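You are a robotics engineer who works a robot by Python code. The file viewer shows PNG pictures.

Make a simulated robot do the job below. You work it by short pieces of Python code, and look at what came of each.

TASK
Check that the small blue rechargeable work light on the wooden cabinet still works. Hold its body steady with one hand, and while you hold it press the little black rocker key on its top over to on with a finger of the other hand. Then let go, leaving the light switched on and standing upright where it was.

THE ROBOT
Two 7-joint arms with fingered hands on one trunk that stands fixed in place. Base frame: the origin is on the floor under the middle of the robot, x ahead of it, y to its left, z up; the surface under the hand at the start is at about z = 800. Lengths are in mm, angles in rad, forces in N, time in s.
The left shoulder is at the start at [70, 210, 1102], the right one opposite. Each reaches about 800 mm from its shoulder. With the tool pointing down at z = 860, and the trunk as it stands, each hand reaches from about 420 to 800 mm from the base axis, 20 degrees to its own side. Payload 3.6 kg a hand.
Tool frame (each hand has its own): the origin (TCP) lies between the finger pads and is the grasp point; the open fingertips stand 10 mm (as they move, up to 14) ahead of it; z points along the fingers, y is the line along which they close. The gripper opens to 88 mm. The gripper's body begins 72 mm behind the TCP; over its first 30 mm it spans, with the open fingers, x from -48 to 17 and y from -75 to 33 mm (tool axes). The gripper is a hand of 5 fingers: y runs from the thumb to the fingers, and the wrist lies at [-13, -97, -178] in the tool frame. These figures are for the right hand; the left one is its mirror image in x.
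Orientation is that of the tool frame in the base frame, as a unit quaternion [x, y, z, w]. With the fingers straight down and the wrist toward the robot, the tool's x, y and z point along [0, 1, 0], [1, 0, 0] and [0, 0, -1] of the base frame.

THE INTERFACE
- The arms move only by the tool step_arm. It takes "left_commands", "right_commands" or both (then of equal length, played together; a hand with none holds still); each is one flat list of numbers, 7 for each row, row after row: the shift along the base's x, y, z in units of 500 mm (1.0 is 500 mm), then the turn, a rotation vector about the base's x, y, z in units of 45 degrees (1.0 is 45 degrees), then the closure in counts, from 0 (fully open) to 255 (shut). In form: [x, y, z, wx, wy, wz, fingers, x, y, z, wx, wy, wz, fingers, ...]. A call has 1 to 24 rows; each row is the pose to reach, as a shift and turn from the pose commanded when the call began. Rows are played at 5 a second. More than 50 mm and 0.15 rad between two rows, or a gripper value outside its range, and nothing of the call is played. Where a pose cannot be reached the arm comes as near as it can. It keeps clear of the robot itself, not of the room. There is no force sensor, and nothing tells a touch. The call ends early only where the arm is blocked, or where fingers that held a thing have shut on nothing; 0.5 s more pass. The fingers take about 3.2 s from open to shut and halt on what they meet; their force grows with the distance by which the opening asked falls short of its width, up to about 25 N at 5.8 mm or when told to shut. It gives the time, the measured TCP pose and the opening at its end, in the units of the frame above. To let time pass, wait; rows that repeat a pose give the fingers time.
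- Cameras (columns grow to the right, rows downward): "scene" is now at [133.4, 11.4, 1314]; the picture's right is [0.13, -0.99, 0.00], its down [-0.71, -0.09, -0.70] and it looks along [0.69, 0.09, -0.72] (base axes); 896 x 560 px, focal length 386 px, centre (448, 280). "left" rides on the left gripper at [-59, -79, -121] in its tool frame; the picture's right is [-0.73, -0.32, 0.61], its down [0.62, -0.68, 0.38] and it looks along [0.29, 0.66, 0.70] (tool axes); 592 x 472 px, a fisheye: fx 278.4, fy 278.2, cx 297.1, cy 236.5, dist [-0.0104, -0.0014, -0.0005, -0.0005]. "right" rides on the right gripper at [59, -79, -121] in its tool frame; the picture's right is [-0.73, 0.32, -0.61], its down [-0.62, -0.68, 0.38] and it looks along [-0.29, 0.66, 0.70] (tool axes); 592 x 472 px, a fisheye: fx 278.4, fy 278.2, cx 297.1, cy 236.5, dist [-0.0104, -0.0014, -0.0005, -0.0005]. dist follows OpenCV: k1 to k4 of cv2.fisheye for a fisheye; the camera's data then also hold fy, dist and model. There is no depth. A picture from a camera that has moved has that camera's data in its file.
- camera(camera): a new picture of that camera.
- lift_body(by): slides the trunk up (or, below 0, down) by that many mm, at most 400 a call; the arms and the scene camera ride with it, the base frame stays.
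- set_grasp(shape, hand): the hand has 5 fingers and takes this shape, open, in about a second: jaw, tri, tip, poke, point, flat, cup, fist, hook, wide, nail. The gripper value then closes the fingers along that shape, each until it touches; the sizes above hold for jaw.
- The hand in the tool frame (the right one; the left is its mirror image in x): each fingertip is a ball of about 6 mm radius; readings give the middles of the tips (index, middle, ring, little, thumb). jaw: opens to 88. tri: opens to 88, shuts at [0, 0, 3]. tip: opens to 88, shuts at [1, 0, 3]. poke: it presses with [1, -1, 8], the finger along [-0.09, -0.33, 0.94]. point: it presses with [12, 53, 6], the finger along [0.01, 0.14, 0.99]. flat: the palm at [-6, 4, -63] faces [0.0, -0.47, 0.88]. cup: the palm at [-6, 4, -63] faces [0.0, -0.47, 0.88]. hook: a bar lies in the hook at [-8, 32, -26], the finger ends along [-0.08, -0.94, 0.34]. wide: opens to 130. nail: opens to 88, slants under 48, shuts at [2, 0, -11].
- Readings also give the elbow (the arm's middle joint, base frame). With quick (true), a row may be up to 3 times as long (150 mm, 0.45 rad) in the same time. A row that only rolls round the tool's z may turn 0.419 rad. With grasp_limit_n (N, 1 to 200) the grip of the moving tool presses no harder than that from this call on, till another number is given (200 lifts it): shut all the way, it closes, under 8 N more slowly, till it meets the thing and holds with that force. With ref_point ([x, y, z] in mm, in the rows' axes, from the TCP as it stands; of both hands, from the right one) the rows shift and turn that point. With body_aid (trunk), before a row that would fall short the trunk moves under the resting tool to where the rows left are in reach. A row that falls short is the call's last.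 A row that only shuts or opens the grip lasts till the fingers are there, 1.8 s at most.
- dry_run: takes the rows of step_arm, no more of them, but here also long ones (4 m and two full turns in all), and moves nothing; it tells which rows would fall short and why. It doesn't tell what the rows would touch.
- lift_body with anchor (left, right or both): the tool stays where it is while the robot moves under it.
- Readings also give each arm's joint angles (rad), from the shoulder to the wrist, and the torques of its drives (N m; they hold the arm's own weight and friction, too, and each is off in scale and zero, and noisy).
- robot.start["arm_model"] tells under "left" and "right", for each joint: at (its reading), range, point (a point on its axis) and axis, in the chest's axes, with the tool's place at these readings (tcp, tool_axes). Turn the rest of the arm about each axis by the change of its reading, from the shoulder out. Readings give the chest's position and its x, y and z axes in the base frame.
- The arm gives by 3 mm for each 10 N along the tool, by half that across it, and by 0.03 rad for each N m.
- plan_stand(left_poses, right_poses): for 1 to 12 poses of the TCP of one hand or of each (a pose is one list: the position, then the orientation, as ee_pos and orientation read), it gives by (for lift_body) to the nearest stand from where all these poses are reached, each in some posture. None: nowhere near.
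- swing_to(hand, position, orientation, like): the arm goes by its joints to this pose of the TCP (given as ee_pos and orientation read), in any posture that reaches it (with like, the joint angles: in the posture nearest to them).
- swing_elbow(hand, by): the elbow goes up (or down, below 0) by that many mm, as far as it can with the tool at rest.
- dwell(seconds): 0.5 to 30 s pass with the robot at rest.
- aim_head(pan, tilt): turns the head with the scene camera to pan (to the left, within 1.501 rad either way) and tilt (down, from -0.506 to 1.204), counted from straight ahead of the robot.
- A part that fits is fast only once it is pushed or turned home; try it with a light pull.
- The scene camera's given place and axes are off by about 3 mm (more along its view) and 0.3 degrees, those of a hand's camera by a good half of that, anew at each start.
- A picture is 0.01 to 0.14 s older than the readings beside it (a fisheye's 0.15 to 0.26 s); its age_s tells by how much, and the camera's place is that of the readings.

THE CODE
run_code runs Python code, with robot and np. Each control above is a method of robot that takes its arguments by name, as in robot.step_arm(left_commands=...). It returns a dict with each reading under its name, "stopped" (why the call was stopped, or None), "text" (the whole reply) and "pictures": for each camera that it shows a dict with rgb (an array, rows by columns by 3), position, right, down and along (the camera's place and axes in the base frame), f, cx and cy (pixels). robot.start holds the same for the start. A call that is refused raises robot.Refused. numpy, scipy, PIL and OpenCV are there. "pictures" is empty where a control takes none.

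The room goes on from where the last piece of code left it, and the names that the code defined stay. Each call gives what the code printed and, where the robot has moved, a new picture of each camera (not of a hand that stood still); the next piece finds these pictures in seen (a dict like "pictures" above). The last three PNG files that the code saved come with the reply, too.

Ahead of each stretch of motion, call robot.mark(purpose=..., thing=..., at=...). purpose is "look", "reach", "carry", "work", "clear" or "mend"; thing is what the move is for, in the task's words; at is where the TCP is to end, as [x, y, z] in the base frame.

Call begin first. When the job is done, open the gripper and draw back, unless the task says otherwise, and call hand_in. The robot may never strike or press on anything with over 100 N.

Request:
begin()

```text
The code runs in /workdir/runs/start0.
time: 0.0
left_ee_pos: [476.6, 309.7, 1121.8]
left_orientation: [0.707, 0.707, 0.0, 0.0]
left_grip_width: 87.7
left_shape: jaw
left_fingertips: [[-5.1, 49.4, 2.2], [8.5, 50.7, 3.3], [23.3, 50.8, 0.0], [35.5, 48.4, -15.6], [0.3, -50.8, 1.2]]
left_joint angles: [-0.145, 2.136, 0.483, 1.955, 1.817, -1.082, 0.668]
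left_joint torques: [6.67, 7.86, 5.61, -2.71, -0.32, 0.37, 0.0]
left_elbow: [120.6, 463.8, 1274.9]
right_ee_pos: [554.9, -120.1, 1014.5]
right_orientation: [0.707, 0.707, -0.002, 0.0]
right_grip_width: 87.8
right_shape: jaw
right_fingertips: [[3.7, 48.8, 1.7], [-8.3, 50.5, 3.4], [-23.0, 50.2, -0.1], [-36.3, 48.4, -16.0], [0.3, -50.4, 1.1]]
right_joint angles: [1.796, 0.709, -1.562, 1.864, 1.185, -1.412, 1.183]
right_joint torques: [11.46, -1.27, 5.68, 0.44, -0.39, 0.24, -0.04]
right_elbow: [316.3, -388.0, 1159.6]
trunk travel left (down, up): [-637.0, 303.0]
chest position: [2.3, 1.0, 1101.2]
chest axes: [[1.0, -0.0002, -0.0025], [0.0002, 1.0, -0.0006], [0.0025, 0.0006, 1.0]]
head pan, tilt: [0.133, 0.796]
at 0 s; pictures: scene, right, left
```

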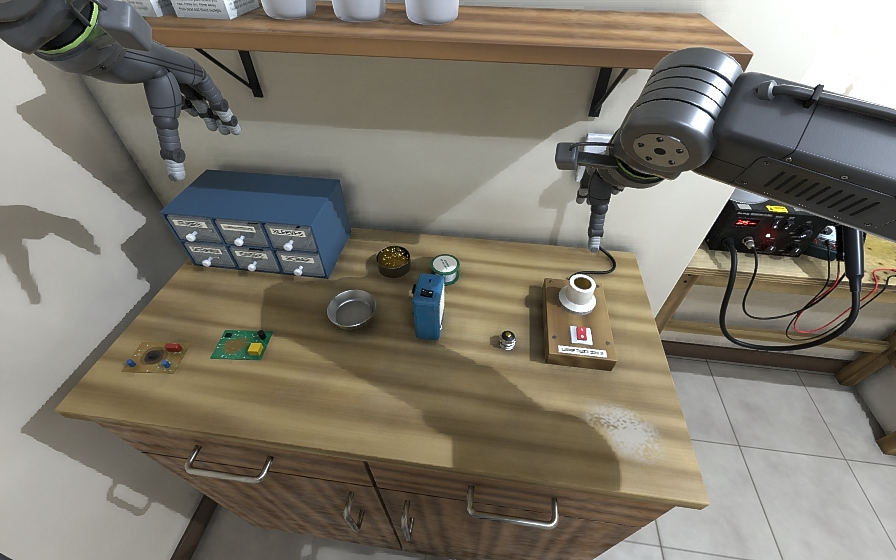

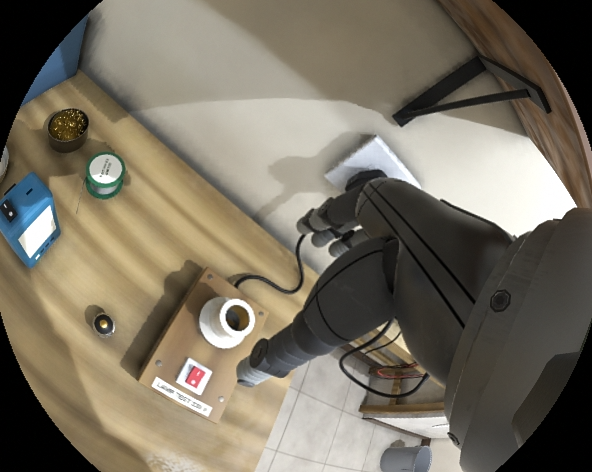

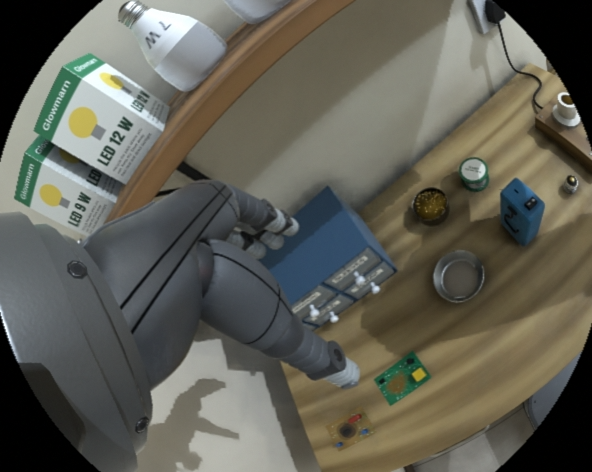

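```python
from PIL import Image
import cv2, json
P=robot.start['pictures']
for k,v in P.items():
    print(k,{a:b for a,b in v.items() if a!='rgb'})
def crop(p,box,s,name):
    im=Image.fromarray(p['rgb']).crop(box)
    im=im.resize((im.width*s,im.height*s),Image.BICUBIC); im.save(name)
crop(P['scene'],(390,255,480,350),10,'a.png')
crop(P['right'],(0,160,90,280),8,'b.png')
crop(P['left'],(480,165,570,255),10,'c.png')
print(robot.start.keys())
print(robot.start['arm_model'])
```

```text
scene {'position': array([ 133.4,   11.4, 1314. ]), 'right': array([ 1.318e-01, -9.913e-01,  2.000e-04]), 'down': array([-0.71  , -0.0945, -0.6978]), 'along': array([ 0.6917,  0.0918, -0.7163]), 'f': 385.8, 'cx': 448.0, 'cy': 280.0, 'age_s': 0.018}
right {'position': array([ 476. ,  -61.5, 1133.9]), 'right': array([ 0.3233, -0.7254,  0.6077]), 'down': array([-0.6822, -0.6237, -0.3816]), 'along': array([ 0.6558, -0.2911, -0.6965]), 'f': 278.4, 'cx': 297.1, 'cy': 236.5, 'fy': 278.2, 'dist': array([-0.0104, -0.0014, -0.0005, -0.0005]), 'model': 'fisheye', 'age_s': 0.199}
left {'position': array([ 398.1,  251.6, 1243.1]), 'right': array([-0.3228, -0.7263, -0.6069]), 'down': array([-0.6819,  0.6231, -0.3831]), 'along': array([ 0.6563,  0.2902, -0.6964]), 'f': 278.4, 'cx': 297.1, 'cy': 236.5, 'fy': 278.2, 'dist': array([-0.0104, -0.0014, -0.0005, -0.0005]), 'model': 'fisheye', 'age_s': 0.234}
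dict_keys(['stopped', 'text', 'time', 'left_ee_pos', 'left_orientation', 'left_grip_width', 'left_shape', 'left_fingertips', 'left_joint angles', 'left_joint torques', 'left_elbow', 'right_ee_pos', 'right_orientation', 'right_grip_width', 'right_shape', 'right_fingertips', 'right_joint angles', 'right_joint torques', 'right_elbow', 'trunk travel left (down, up)', 'chest position', 'chest axes', 'head pan, tilt', 'pictures', 'arm_model'])
{'left': {'at': [-0.14451, 2.13611, 0.48311, 1.95547, 1.81776, -1.08158, 0.66916], 'range': [[-1.15192, 2.96706], [-0.40143, 2.56563], [-2.56563, 2.56563], [0.03491, 2.51327], [-2.86234, 2.86234], [-1.41372, 1.41372], [-3.00197, 3.00197]], 'point': [[67.2, 141.7, 0.4], [67.2, 209.7, 0.4], [74.2, 287.3, 49.3], [117.6, 461.3, 170.9], [207.7, 430.4, 192.3], [373.2, 321.9, 201.1], [406.5, 322.0, 157.3]], 'axis': [[0.0, -1.0, -0.0006], [0.9899, 0.0001, -0.1415], [-0.0758, -0.8441, -0.5308], [0.3541, 0.4749, -0.8057], [-0.8356, 0.5476, -0.0445], [-0.4938, -0.7842, -0.3758], [-0.6051, -0.0004, 0.7961]], 'slides': [False, False, False, False, False, False, False], 'tcp': [470.8, 309.4, 23.7], 'tool_axes': [[0.0, 1.0, 0.0005], [1.0, 0.0, 0.0042], [0.0042, 0.0005, -1.0]]}, 'right': {'at': [1.79612, 0.7093, -1.56137, 1.86366, 1.18455, -1.41267, 1.18333], 'range': [[-1.15192, 2.96706], [-0.40143, 2.56563], [-2.56563, 2.56563], [0.03491, 2.51327], [-2.86234, 2.86234], [-1.41372, 1.41372], [-3.00197, 3.00197]], 'point': [[67.2, -143.0, 0.2], [67.2, -210.9, 0.2], [135.3, -270.9, 15.9], [312.4, -388.7, 57.2], [374.9, -315.2, 72.7], [452.5, -134.1, 92.6], [485.8, -134.1, 48.8]], 'axis': [[0.0, -1.0, -0.0006], [0.2258, 0.0006, -0.9742], [0.7392, -0.6514, 0.171], [-0.2318, -0.0077, 0.9727], [0.392, 0.9144, 0.1006], [0.7374, -0.3777, 0.56], [0.605, 0.0005,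 -0.7962]], 'slides': [False, False, False, False, False, False, False], 'tcp': [550.1, -121.4, -84.8], 'tool_axes': [[-0.0005, 1.0, 0.0003], [1.0, 0.0005, 0.004], [0.004, 0.0003, -1.0]]}}
at 0 s; pictures: a.png, b.png, c.png
```

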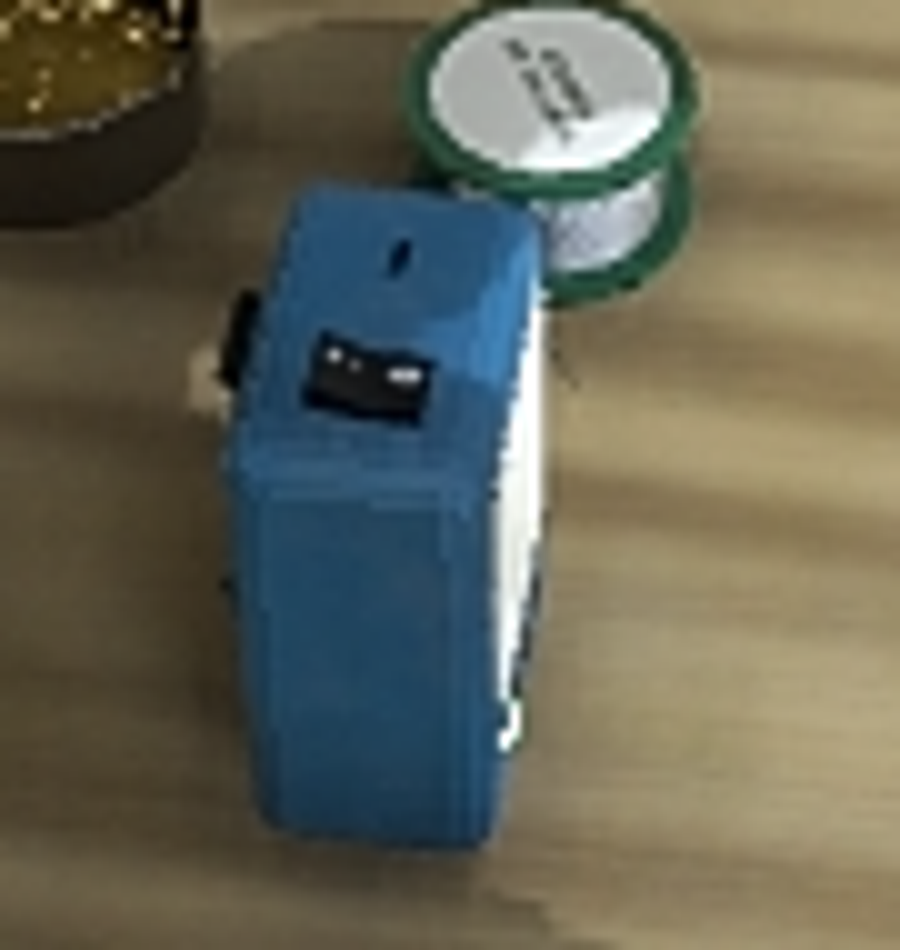

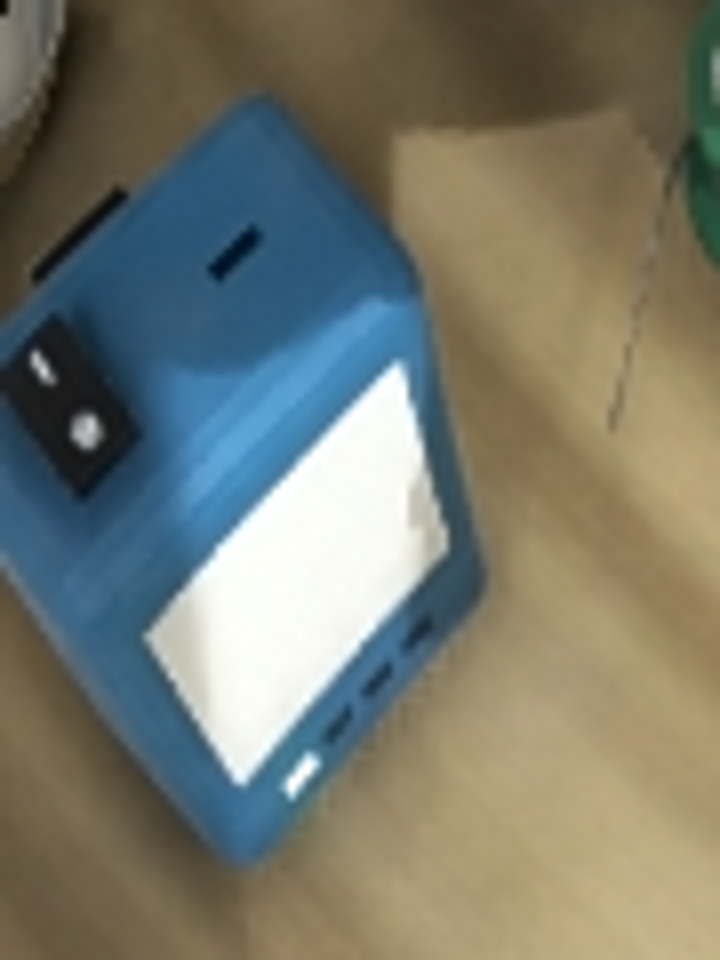

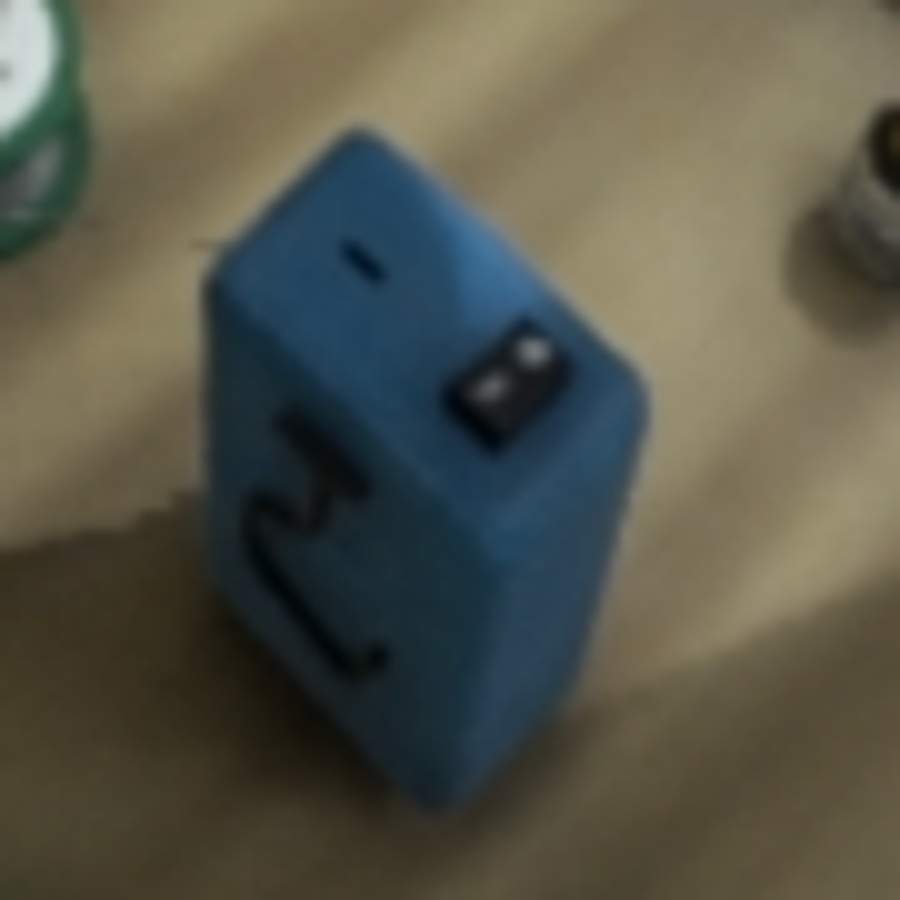

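```python
from scipy.spatial.transform import Rotation as Rot
def ray(p,u,v):
    if p.get('model')=='fisheye':
        K=np.array([[p['f'],0,p['cx']],[0,p['fy'],p['cy']],[0,0,1.]])
        x,y=cv2.fisheye.undistortPoints(np.array([[[u,v]]],float),K,np.array(p['dist'],float)).ravel()
    else:
        x=(u-p['cx'])/p['f']; y=(v-p['cy'])/p['f']
    d=x*np.array(p['right'])+y*np.array(p['down'])+np.array(p['along'])
    return np.array(p['position'],float),d/np.linalg.norm(d)
def proj(p,X):
    X=np.atleast_2d(X)-p['position']
    c=np.stack([X@p['right'],X@p['down'],X@p['along']],1)
    if p.get('model')=='fisheye':
        r=np.hypot(c[:,0],c[:,1]); th=np.arctan2(r,c[:,2]); k=p['dist']
        td=th*(1+k[0]*th**2+k[1]*th**4+k[2]*th**6+k[3]*th**8)
        return np.stack([p['cx']+p['f']*td*c[:,0]/r,p['cy']+p['fy']*td*c[:,1]/r],1)
    return np.stack([p['cx']+p['f']*c[:,0]/c[:,2],p['cy']+p['f']*c[:,1]/c[:,2]],1)
def tri(obs):
    A=np.zeros((3,3));b=np.zeros(3);R=[]
    for p,u,v in obs:
        o,d=ray(p,u,v);M=np.eye(3)-np.outer(d,d);A+=M;b+=M@o;R.append((o,M))
    X=np.linalg.solve(A,b)
    return X.round(1),[round(float(np.linalg.norm(M@(X-o))),1) for o,M in R]
def onz(p,u,v,z):
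    o,d=ray(p,u,v);return (o+d*(z-o[2])/d[2]).round(1)
S=lambda x,y:(P['scene'],390+x/10-.5,255+y/10-.5)
Rr=lambda x,y:(P['right'],0+x/8-.5,160+y/8-.5)
L=lambda x,y:(P['left'],480+x/10-.5,165+y/10-.5)
print('O',tri([S(404,374),Rr(87,431),L(534,351)]))
print('I',tri([S(342,357),Rr(42,367),L(489,390)]))
print('usb',tri([S(401,258),Rr(235,253),L(363,262)]))
print('solder',tri([(P['scene'],445,263.5),(P['right'],105.5,167.5),(P['left'],474,169)]))
print('bulb',tri([(P['scene'],508,334),(P['right'],103,322),(P['left'],572,181)]))
for z in (800,):
  print('bottom near', onz(*S(265,835),z),onz(*S(490,850),z), onz(*Rr(245,868),z),onz(*Rr(487,585),z),onz(*L(435,812),z),onz(*L(210,580),z),onz(*L(575,690),z))
  print('bowl',onz(P['scene'],352,312,z+10),onz(P['left'],459,276,z+10))
  print('table corners',onz(P['scene'],57,410,z),onz(P['scene'],708,503,z),onz(P['scene'],636,252,z))
print('corner',tri([(P['scene'],636,252),(P['left'],528,64)]))
print('shelf',tri([(P['scene'],592,116),(P['right'],399,121)]))
```

```text
O (array([501.7,  83.6, 904. ]), [3.0, 2.1, 1.4])
I (array([502. ,  93.1, 905.7]), [2.6, 1.9, 1.1])
usb (array([529.4,  89.1, 899.1]), [2.7, 1.8, 1.2])
solder (array([634.9,  80.6, 836.8]), [2.8, 1.8, 1.4])
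bulb (array([497.4, -36. , 829.2]), [2.6, 2.8, 2.7])
bottom near [492.7 111.4 800. ] [494.6  74.8 800. ] [488.3  73.2 800. ] [546.7  72.7 800. ] [489.9 102.5 800. ] [545.5 104.3 800. ] [487.4  69.5 800. ]
bowl [524.  226.6 810. ] [521.2 217.3 810. ]
table corners [305.6 586.4 800. ] [ 303.3 -278.3  800. ] [ 757.  -285.5  800. ]
corner (array([ 755.9, -284.8,  799. ]), [1.5, 1.5])
shelf (array([ 730.8, -127.6, 1072.7]), [2.6, 2.6])
at 0 s; pictures: none, as the robot has not moved
```

```python
from PIL import ImageDraw
def overlay(p,box,s,name,segs=[],pts=[]):
    im=Image.fromarray(p['rgb']).crop(box)
    im=im.resize((im.width*s,im.height*s),Image.BICUBIC); d=ImageDraw.Draw(im)
    f=lambda X:(proj(p,X)+.5-np.array(box[:2]))*s
    for a,b in segs:
        q=f(np.linspace(a,b,8)); d.line([tuple(x) for x in q],fill=(255,0,0),width=1)
    for X in pts:
        q=f(np.array(X,float))[0]; d.ellipse([q[0]-3,q[1]-3,q[0]+3,q[1]+3],outline=(0,255,0))
    im.save(name)
def boxsegs(c,yaw,a,b,z0,z1):
    R=Rot.from_euler('z',yaw,degrees=True).as_matrix()
    V={(i,j,k):np.array([c[0],c[1],0])+R@np.array([i*a/2,j*b/2,z0 if k<0 else z1]) for i in(-1,1) for j in(-1,1) for k in(-1,1)}
    return [(V[m],V[n]) for m in V for n in V if m<n and sum(x!=y for x,y in zip(m,n))==1]
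sg=boxsegs((518,88),0,64,36,800,899)
overlay(P['scene'],(390,255,480,350),10,'a.png',sg)
overlay(P['right'],(0,160,90,280),8,'b.png',sg)
overlay(P['left'],(480,165,570,255),10,'c.png',sg)
def Rm(y,z):
    z=np.array(z,float);z/=np.linalg.norm(z);y=np.array(y,float);y-=z*(y@z);y/=np.linalg.norm(y)
    return Rot.from_matrix(np.stack([np.cross(y,z),y,z],1))
def rows_to(p0,R0,p1,R1,n,g):
    out=[];rv=(R1*R0.inv()).as_rotvec()
    for i in range(1,n+1):
        t=i/n; out+=list((np.array(p1)-p0)*t/500)+list(rv*t/(np.pi/4))+[g]
    return [float(x) for x in out]
st=robot.start
p0=np.array(st['right_ee_pos']);R0=Rot.from_quat(st['right_orientation'])
for tilt in (20,30,40):
    t=np.radians(tilt);R1=Rm([1,0,0],[0,np.cos(t),-np.sin(t)])
    print(tilt,robot.dry_run(right_commands=rows_to(p0,R0,[518,88,855],R1,12,0))['text'])
```

```text
20 every row is in reach
right fingertips at the last pose, as now bent (base frame): [[566.0, 91.0, 859.0], [567.0, 87.0, 845.0], [567.0, 79.0, 833.0], [565.0, 60.0, 827.0], [467.0, 88.0, 854.0]]
30 every row is in reach
right fingertips at the last pose, as now bent (base frame): [[566.0, 91.0, 858.0], [567.0, 85.0, 846.0], [567.0, 76.0, 835.0], [565.0, 55.0, 832.0], [467.0, 88.0, 854.0]]
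40 every row is in reach
right fingertips at the last pose, as now bent (base frame): [[566.0, 92.0, 858.0], [567.0, 84.0, 846.0], [567.0, 72.0, 837.0], [565.0, 52.0, 838.0], [467.0, 88.0, 854.0]]
at 0 s; pictures: scene, a.png, b.png, c.png
```

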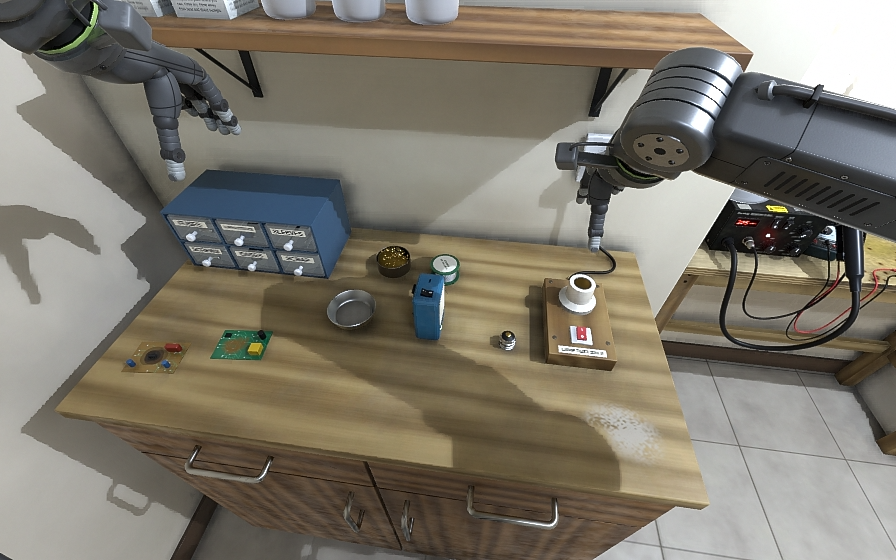

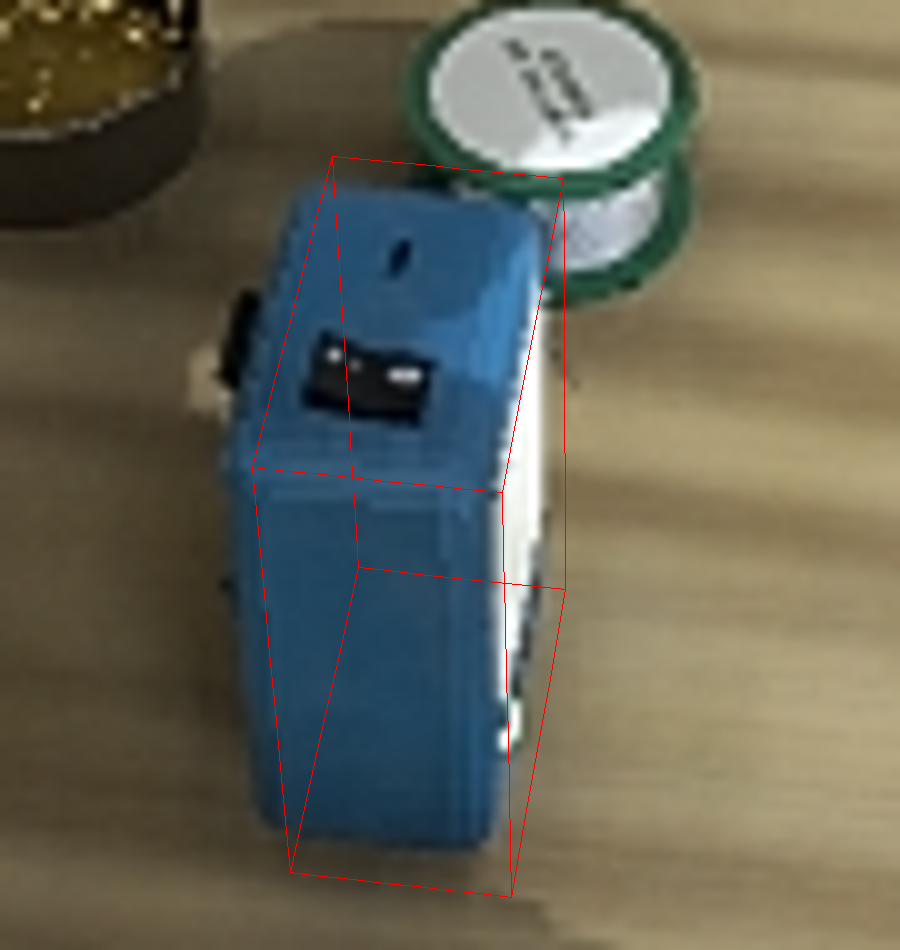

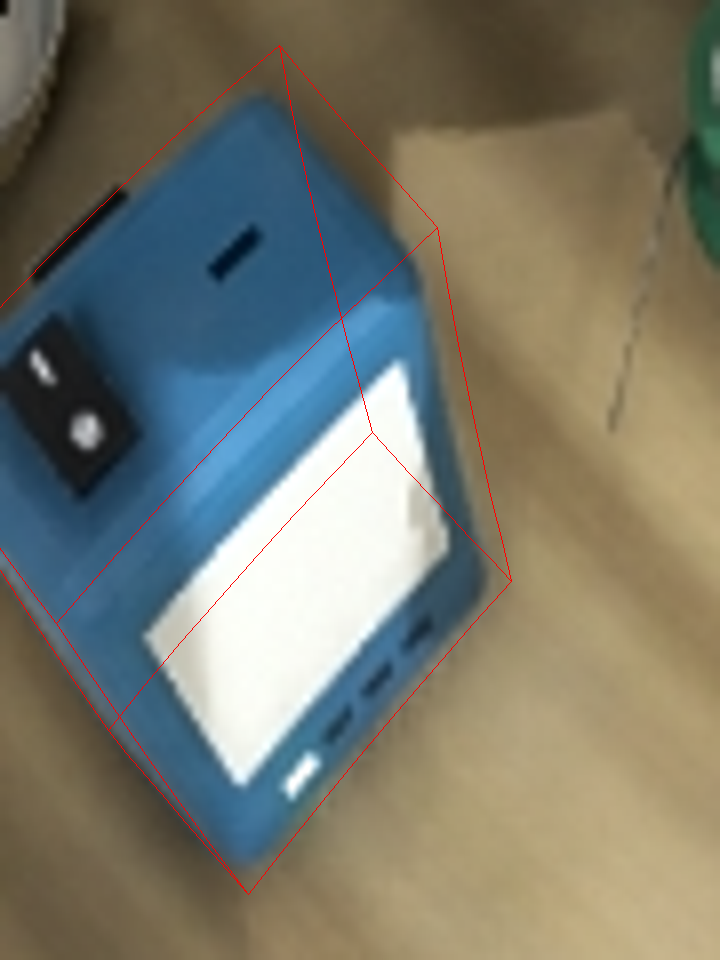

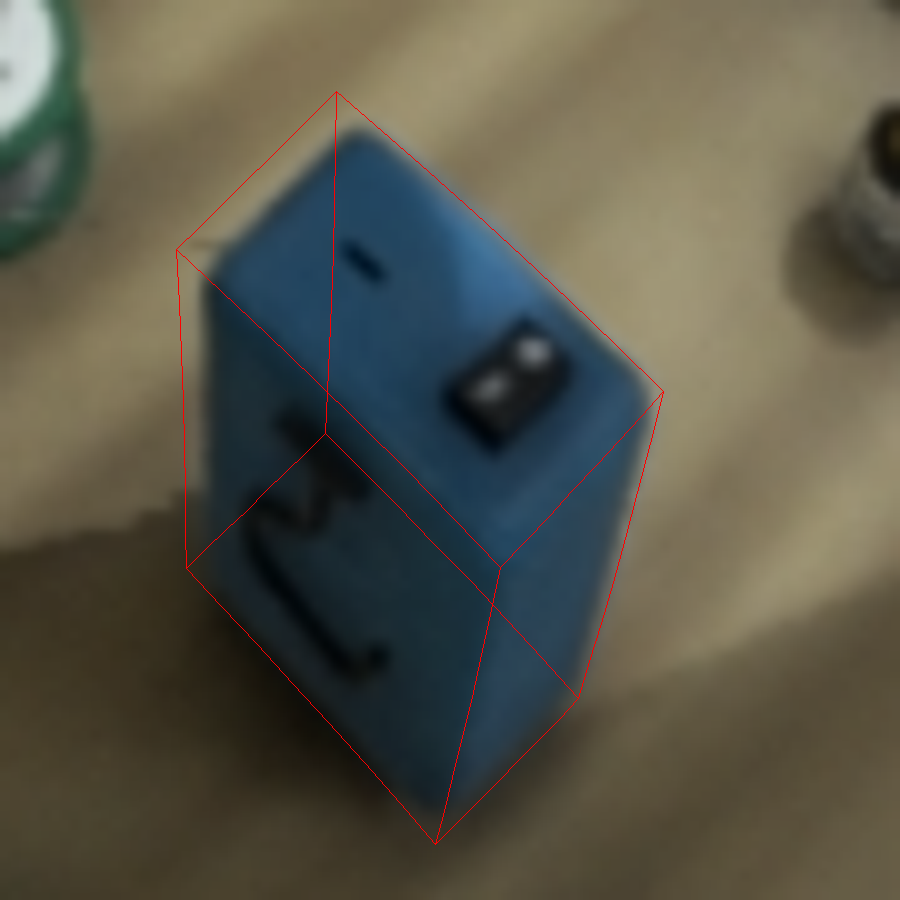

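```python
cmd={h:(np.array(st[h+'_ee_pos'],float),Rot.from_quat(st[h+'_orientation'])) for h in('left','right')}
grip={'left':0,'right':0}
def mkrows(h,p1,R1,n,g=None,smooth=True):
    p0,R0=cmd[h];rv=(R1*R0.inv()).as_rotvec();out=[]
    g0=grip[h];g=g0 if g is None else g
    for i in range(1,n+1):
        t=i/n
        if smooth:t=3*t*t-2*t**3
        out+=list((np.array(p1,float)-p0)*t/500)+list(rv*t/(np.pi/4))+[g0+(g-g0)*i/n]
    return [float(x) for x in out]
def show(r):
    for k in ('stopped','time','left_ee_pos','left_orientation','left_fingertips','left_joint angles','left_joint torques','left_elbow','right_ee_pos','right_orientation','right_grip_width','right_fingertips','right_joint angles','right_joint torques','right_elbow'):
        print(k,r.get(k))
def move(n,dry=False,kw={},**T):
    a={h+'_commands':mkrows(h,t[0],t[1],n,*t[2:]) for h,t in T.items()}
    if dry:
        print(robot.dry_run(**a)['text']);return
    r=robot.step_arm(**a,**kw)
    for h,t in T.items():
        cmd[h]=(np.array(t[0],float),t[1])
        if len(t)>2 and t[2] is not None: grip[h]=t[2]
    show(r);return r
t=np.radians(28);RR=Rm([1,0,0],[0,np.cos(t),-np.sin(t)])
G=np.array([516,89,858.]);preG=G-65*RR.apply([0,0,1])
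a=np.radians(-50);RL=Rm([np.cos(a),np.sin(a),0],[0,0,-1])
tipL=np.array([-12,53,6.])
key=np.array([502,94,906.])
hov=key+[0,0,70]-RL.apply(tipL)
print(preG,hov)
move(14,dry=True,right=(preG,RR),left=(hov,RL))
move(14,dry=True,right=(G,RR),left=(hov-[0,0,78],RL))
```

```text
[516.          31.60840646 888.51565158] [477.12479   142.3138068 982.       ]
every row is in reach
left fingertips at the last pose, as now bent (base frame): [[503.0, 102.0, 981.0], [515.0, 110.0, 980.0], [525.0, 119.0, 983.0], [534.0, 129.0, 999.0], [444.0, 181.0, 982.0]]
right fingertips at the last pose, as now bent (base frame): [[564.0, 35.0, 892.0], [565.0, 29.0, 879.0], [565.0, 20.0, 868.0], [563.0, 0.0, 864.0], [465.0, 32.0, 888.0]]
every row is in reach
left fingertips at the last pose, as now bent (base frame): [[503.0, 102.0, 903.0], [515.0, 110.0, 902.0], [525.0, 119.0, 905.0], [534.0, 129.0, 921.0], [444.0, 181.0, 904.0]]
right fingertips at the last pose, as now bent (base frame): [[564.0, 92.0, 861.0], [565.0, 87.0, 849.0], [565.0, 77.0, 838.0], [563.0, 57.0, 834.0], [465.0, 89.0, 857.0]]
at 0 s; pictures: scene
```

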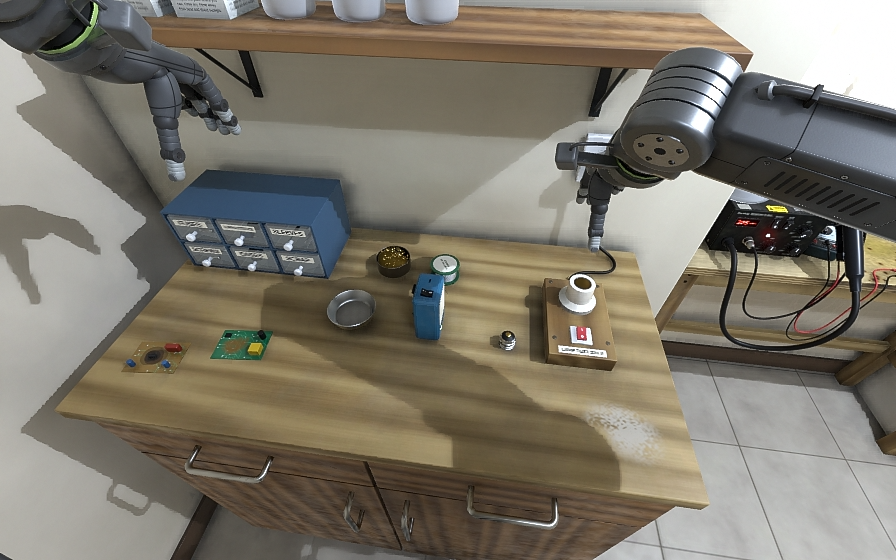

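```python
robot.mark(purpose="reach",thing="body of the blue work light",at=[float(x) for x in G])
r=move(13,right=(preG,RR))
```

```text
stopped None
time 3.6
left_ee_pos [476.4, 309.8, 1122.2]
left_orientation [0.707, 0.707, -0.002, 0.0]
left_fingertips [[-5.1, 49.4, 2.2], [8.5, 50.7, 3.3], [23.3, 50.8, 0.0], [35.5, 48.4, -15.6], [0.3, -50.8, 1.2]]
left_joint angles [-0.145, 2.138, 0.483, 1.953, 1.82, -1.082, 0.668]
left_joint torques [6.73, 7.9, 5.55, -2.71, -0.32, 0.37, 0.0]
left_elbow [120.6, 463.8, 1274.9]
right_ee_pos [515.8, 31.4, 887.5]
right_orientation [0.606, 0.605, 0.365, -0.364]
right_grip_width 87.8
right_fingertips [[3.7, 48.8, 1.7], [-8.3, 50.5, 3.4], [-23.0, 50.2, -0.1], [-36.3, 48.4, -16.0], [0.3, -50.4, 1.1]]
right_joint angles [1.033, 0.731, -1.389, 1.962, 0.419, -0.485, 2.046]
right_joint torques [9.33, 1.83, 5.57, 3.87, -0.3, 0.36, -0.02]
right_elbow [285.6, -394.4, 981.9]
at 4 s; pictures: scene, right
```

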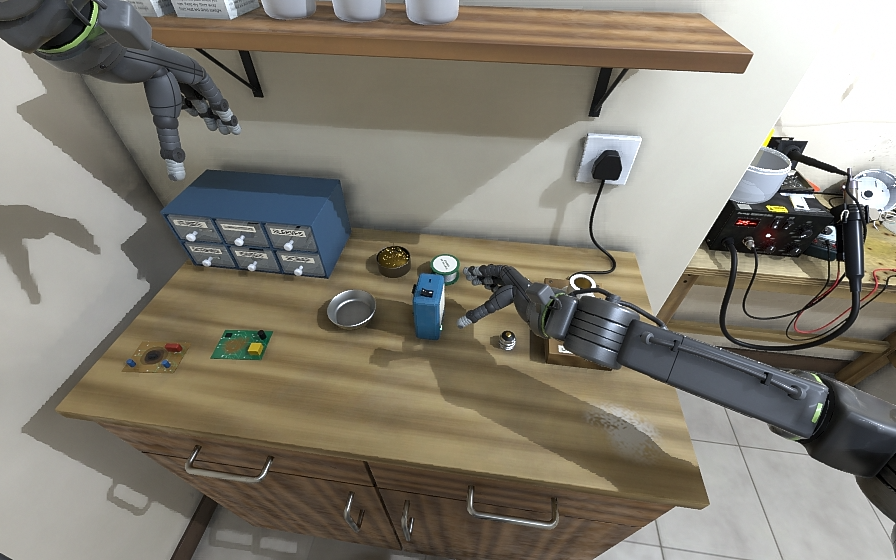

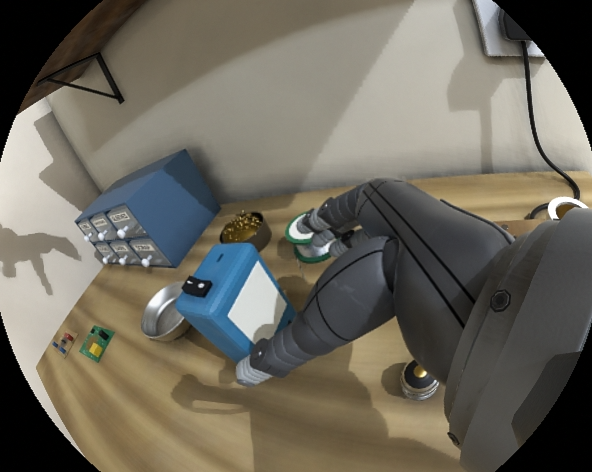

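```python
P1=dict(seen)
sg=boxsegs((516,88),0,60,36,800,898)
overlay(P1['right'],(165,230,305,375),7,'a.png',sg,[[501.7,83.6,904],[502,93.1,905.7],[529.4,89.1,899.1]])
Rt=Rot.from_quat(r['right_orientation']);tips=np.array(r['right_ee_pos'])+Rt.apply(r['right_fingertips'])
overlay(P1['scene'],(400,250,520,350),8,'b.png',sg,tips)
overlay(P1['right'],(220,180,360,400),5,'c.png',[],tips)
```

```text
at 4 s; pictures: a.png, b.png, c.png
```

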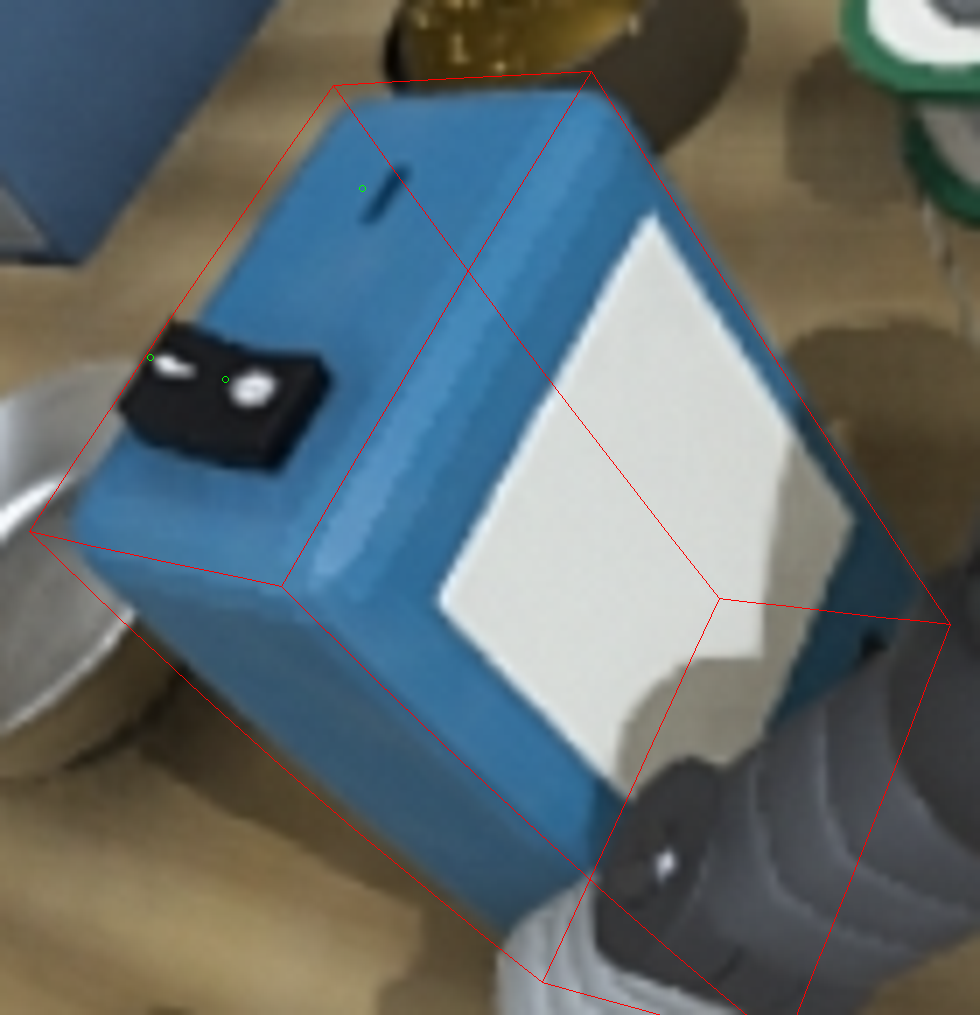

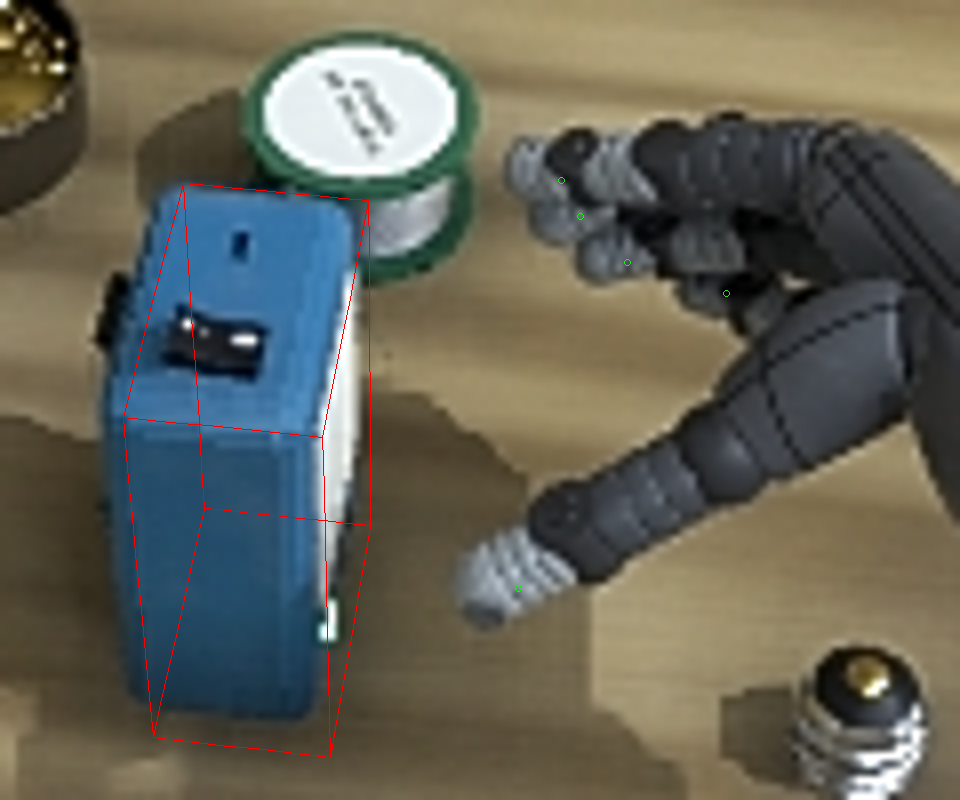

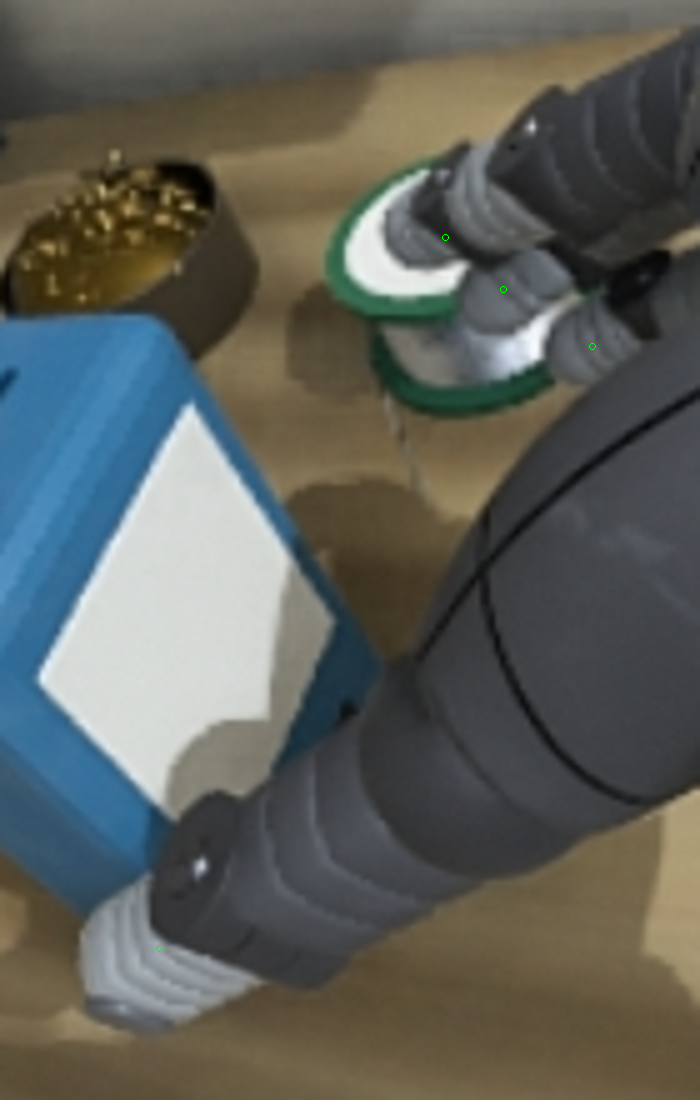

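```python
G=np.array([516.5,88,858.])
robot.mark(purpose="reach",thing="body of the blue work light",at=[float(x) for x in G])
rows=mkrows('right',G,RR,6,15)
rows+=rows[-7:-1]+[255.]
r=robot.step_arm(right_commands=rows,grasp_limit_n=10)
cmd['right']=(G,RR);grip['right']=255
show(r)
```

```text
stopped None
time 7.0
left_ee_pos [476.4, 310.0, 1122.1]
left_orientation [0.707, 0.707, -0.002, 0.0]
left_fingertips [[-5.1, 49.4, 2.2], [8.5, 50.7, 3.3], [23.3, 50.8, 0.0], [35.5, 48.4, -15.6], [0.3, -50.8, 1.2]]
left_joint angles [-0.145, 2.136, 0.483, 1.955, 1.819, -1.082, 0.668]
left_joint torques [6.7, 7.85, 5.62, -2.68, -0.33, 0.37, 0.01]
left_elbow [120.6, 463.8, 1274.9]
right_ee_pos [515.4, 85.3, 858.5]
right_orientation [0.606, 0.606, 0.364, -0.365]
right_grip_width 62.8
right_fingertips [[4.7, 44.0, 4.5], [-9.2, 37.8, 2.0], [-23.1, 36.8, -0.6], [-35.6, 37.6, -10.5], [0.1, -32.5, 3.6]]
right_joint angles [0.955, 0.545, -1.377, 1.841, 0.284, -0.532, 2.082]
right_joint torques [9.88, 0.34, 5.56, 4.65, -0.36, 0.47, -0.07]
right_elbow [298.5, -346.7, 947.5]
at 7 s; pictures: scene, right
```

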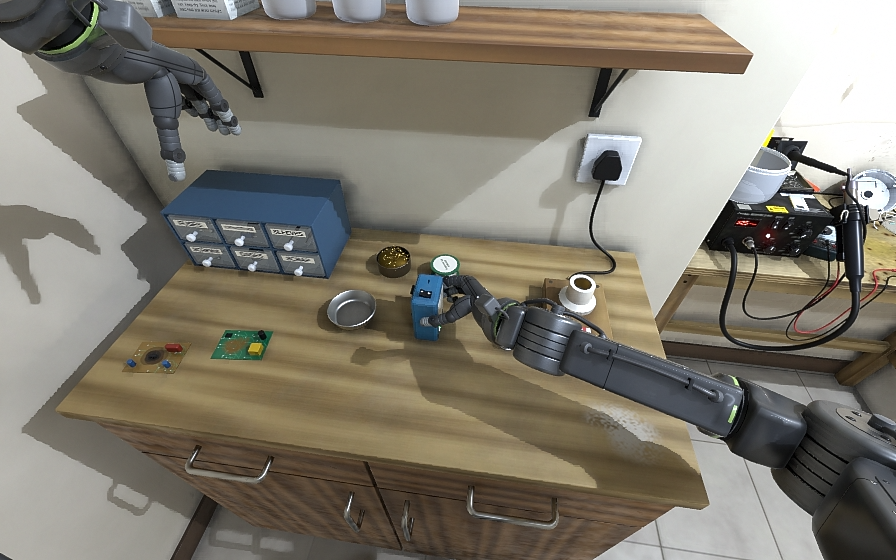

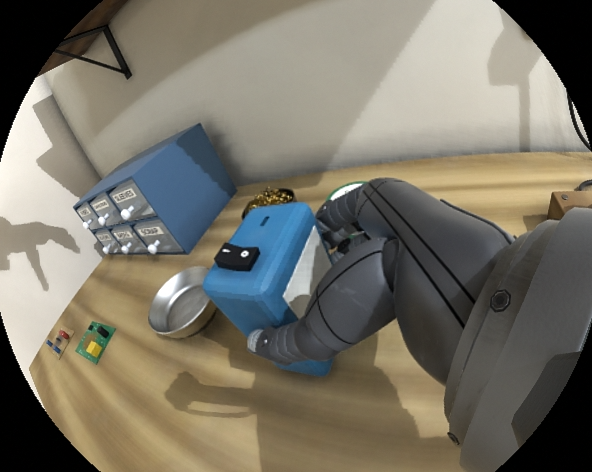

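```python
P2=dict(seen)
print(r['text'])
overlay(P2['right'],(190,190,350,385),6,'a.png',sg,[[501.7,83.6,904],[502,93.1,905.7],[529.4,89.1,899.1]])
overlay(P2['scene'],(400,250,520,350),8,'b.png',sg)
crop(P2['right'],(205,230,275,285),14,'c.png')
```

```text
time: 7.0
left_ee_pos: [476.4, 310.0, 1122.1]
left_orientation: [0.707, 0.707, -0.002, 0.0]
left_grip_width: 87.7
left_shape: jaw
left_fingertips: [[-5.1, 49.4, 2.2], [8.5, 50.7, 3.3], [23.3, 50.8, 0.0], [35.5, 48.4, -15.6], [0.3, -50.8, 1.2]]
left_joint angles: [-0.145, 2.136, 0.483, 1.955, 1.819, -1.082, 0.668]
left_joint torques: [6.7, 7.85, 5.62, -2.68, -0.33, 0.37, 0.01]
left_elbow: [120.6, 463.8, 1274.9]
right_ee_pos: [515.4, 85.3, 858.5]
right_orientation: [0.606, 0.606, 0.364, -0.365]
right_grip_width: 62.8
right_shape: jaw
right_fingertips: [[4.7, 44.0, 4.5], [-9.2, 37.8, 2.0], [-23.1, 36.8, -0.6], [-35.6, 37.6, -10.5], [0.1, -32.5, 3.6]]
right_joint angles: [0.955, 0.545, -1.377, 1.841, 0.284, -0.532, 2.082]
right_joint torques: [9.88, 0.34, 5.56, 4.65, -0.36, 0.47, -0.07]
right_elbow: [298.5, -346.7, 947.5]
right joints allow a turn about the tool's z of: [2.793, -2.269]
trunk travel left (down, up): [-637.0, 303.0]
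chest position: [2.1, 1.3, 1101.7]
chest axes: [[1.0, 0.0, -0.0024], [0.0, 1.0, -0.0008], [0.0024, 0.0008, 1.0]]
head pan, tilt: [0.133, 0.796]
at 7 s; pictures: a.png, b.png, c.png
```

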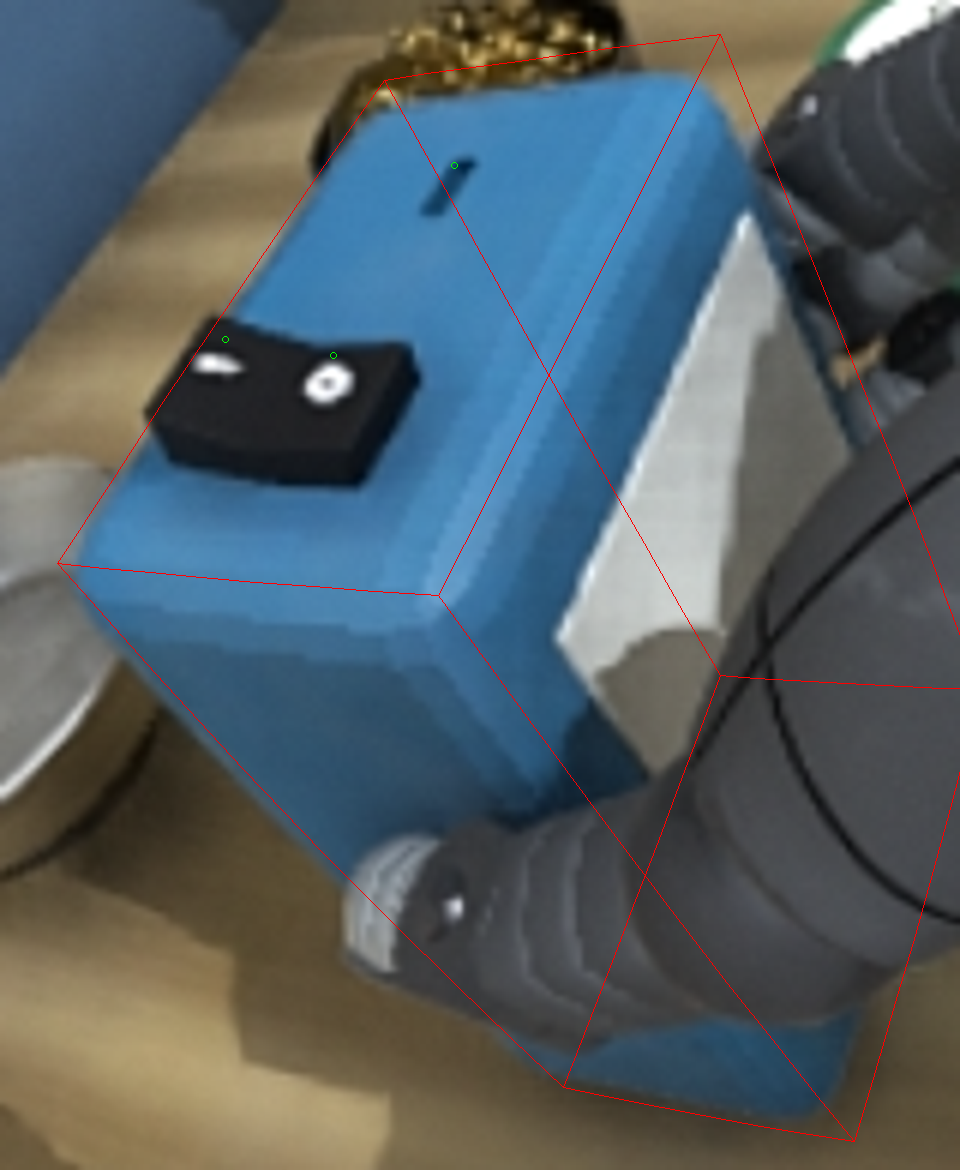

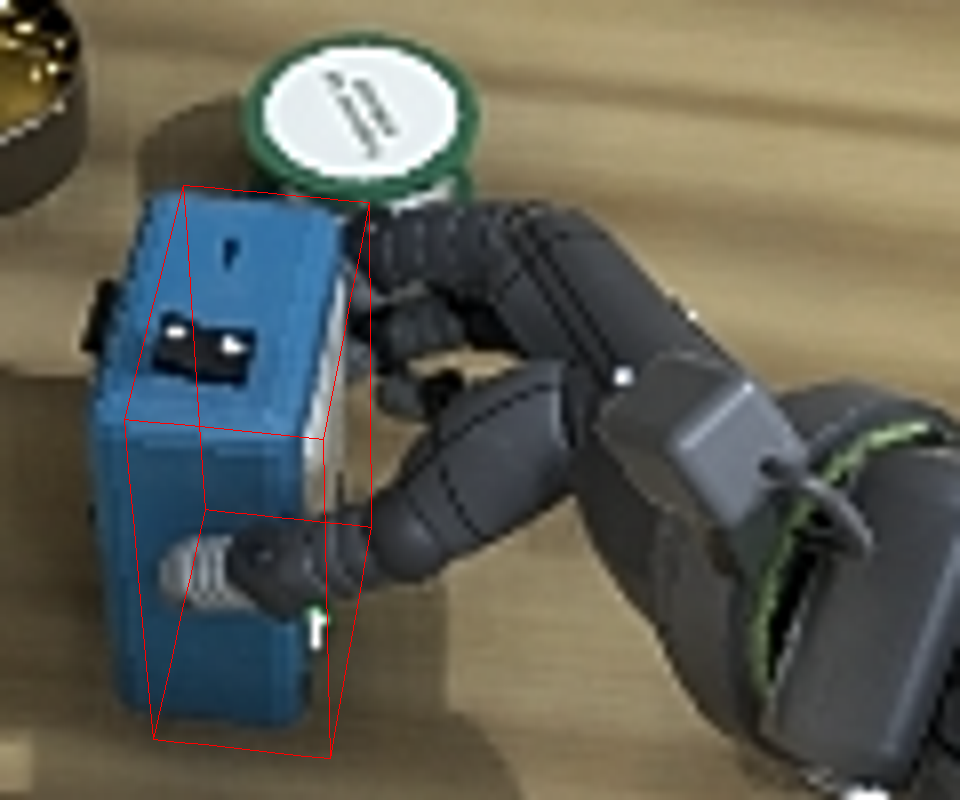

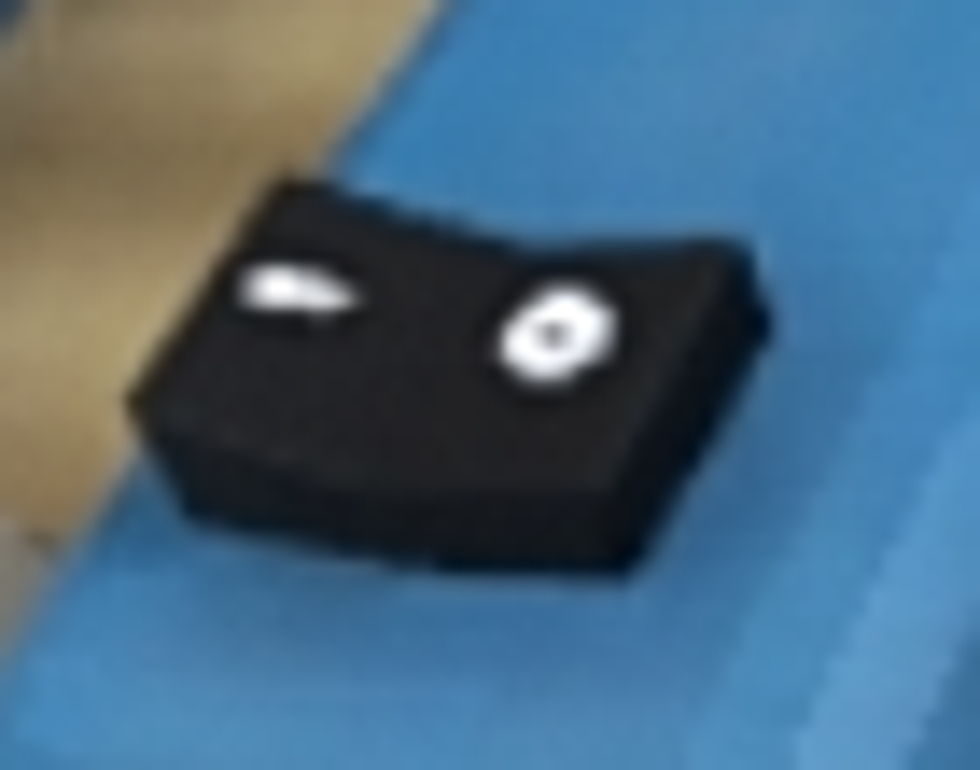

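```python
key=np.array([501,95,905.])
hov=key+[0,0,32]-RL.apply(tipL)
robot.mark(purpose="reach",thing="black rocker key on the work light",at=[float(x) for x in hov])
r=robot.set_grasp(shape='point',hand='left')
print(r['left_fingertips'],r['left_ee_pos'],r['left_orientation'],r['right_grip_width'])
r=move(12,left=(hov,RL))
```

```text
[[-10.7, 54.1, 1.5], [7.9, -6.6, -46.9], [20.7, -8.8, -47.5], [31.6, -8.0, -50.8], [-17.0, 27.6, -22.1]] [476.3, 310.0, 1122.2] [0.707, 0.707, -0.002, 0.0] 62.9
stopped None
time 12.4
left_ee_pos [475.0, 142.5, 943.7]
left_orientation [0.94, 0.341, -0.002, -0.001]
left_fingertips [[-10.5, 49.4, 2.0], [8.5, -6.0, -48.8], [21.4, -9.1, -51.8], [30.4, -8.0, -56.1], [-15.0, 26.1, -23.1]]
left_joint angles [-0.798, 2.304, 0.686, 2.089, 1.803, -0.487, 0.15]
left_joint torques [10.55, 4.01, 5.63, -1.26, -0.12, 0.47, 0.04]
left_elbow [240.8, 426.0, 1237.0]
right_ee_pos [515.4, 85.1, 858.5]
right_orientation [0.606, 0.605, 0.365, -0.365]
right_grip_width 63.6
right_fingertips [[4.7, 44.0, 4.5], [-8.8, 35.5, 2.9], [-23.1, 36.8, -0.6], [-35.6, 37.6, -10.5], [0.0, -34.3, 3.0]]
right_joint angles [0.955, 0.545, -1.375, 1.843, 0.284, -0.534, 2.084]
right_joint torques [10.03, -0.02, 5.11, 3.9, -0.26, 0.39, -0.12]
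right_elbow [297.2, -347.2, 945.6]
at 12 s; pictures: scene, left
```

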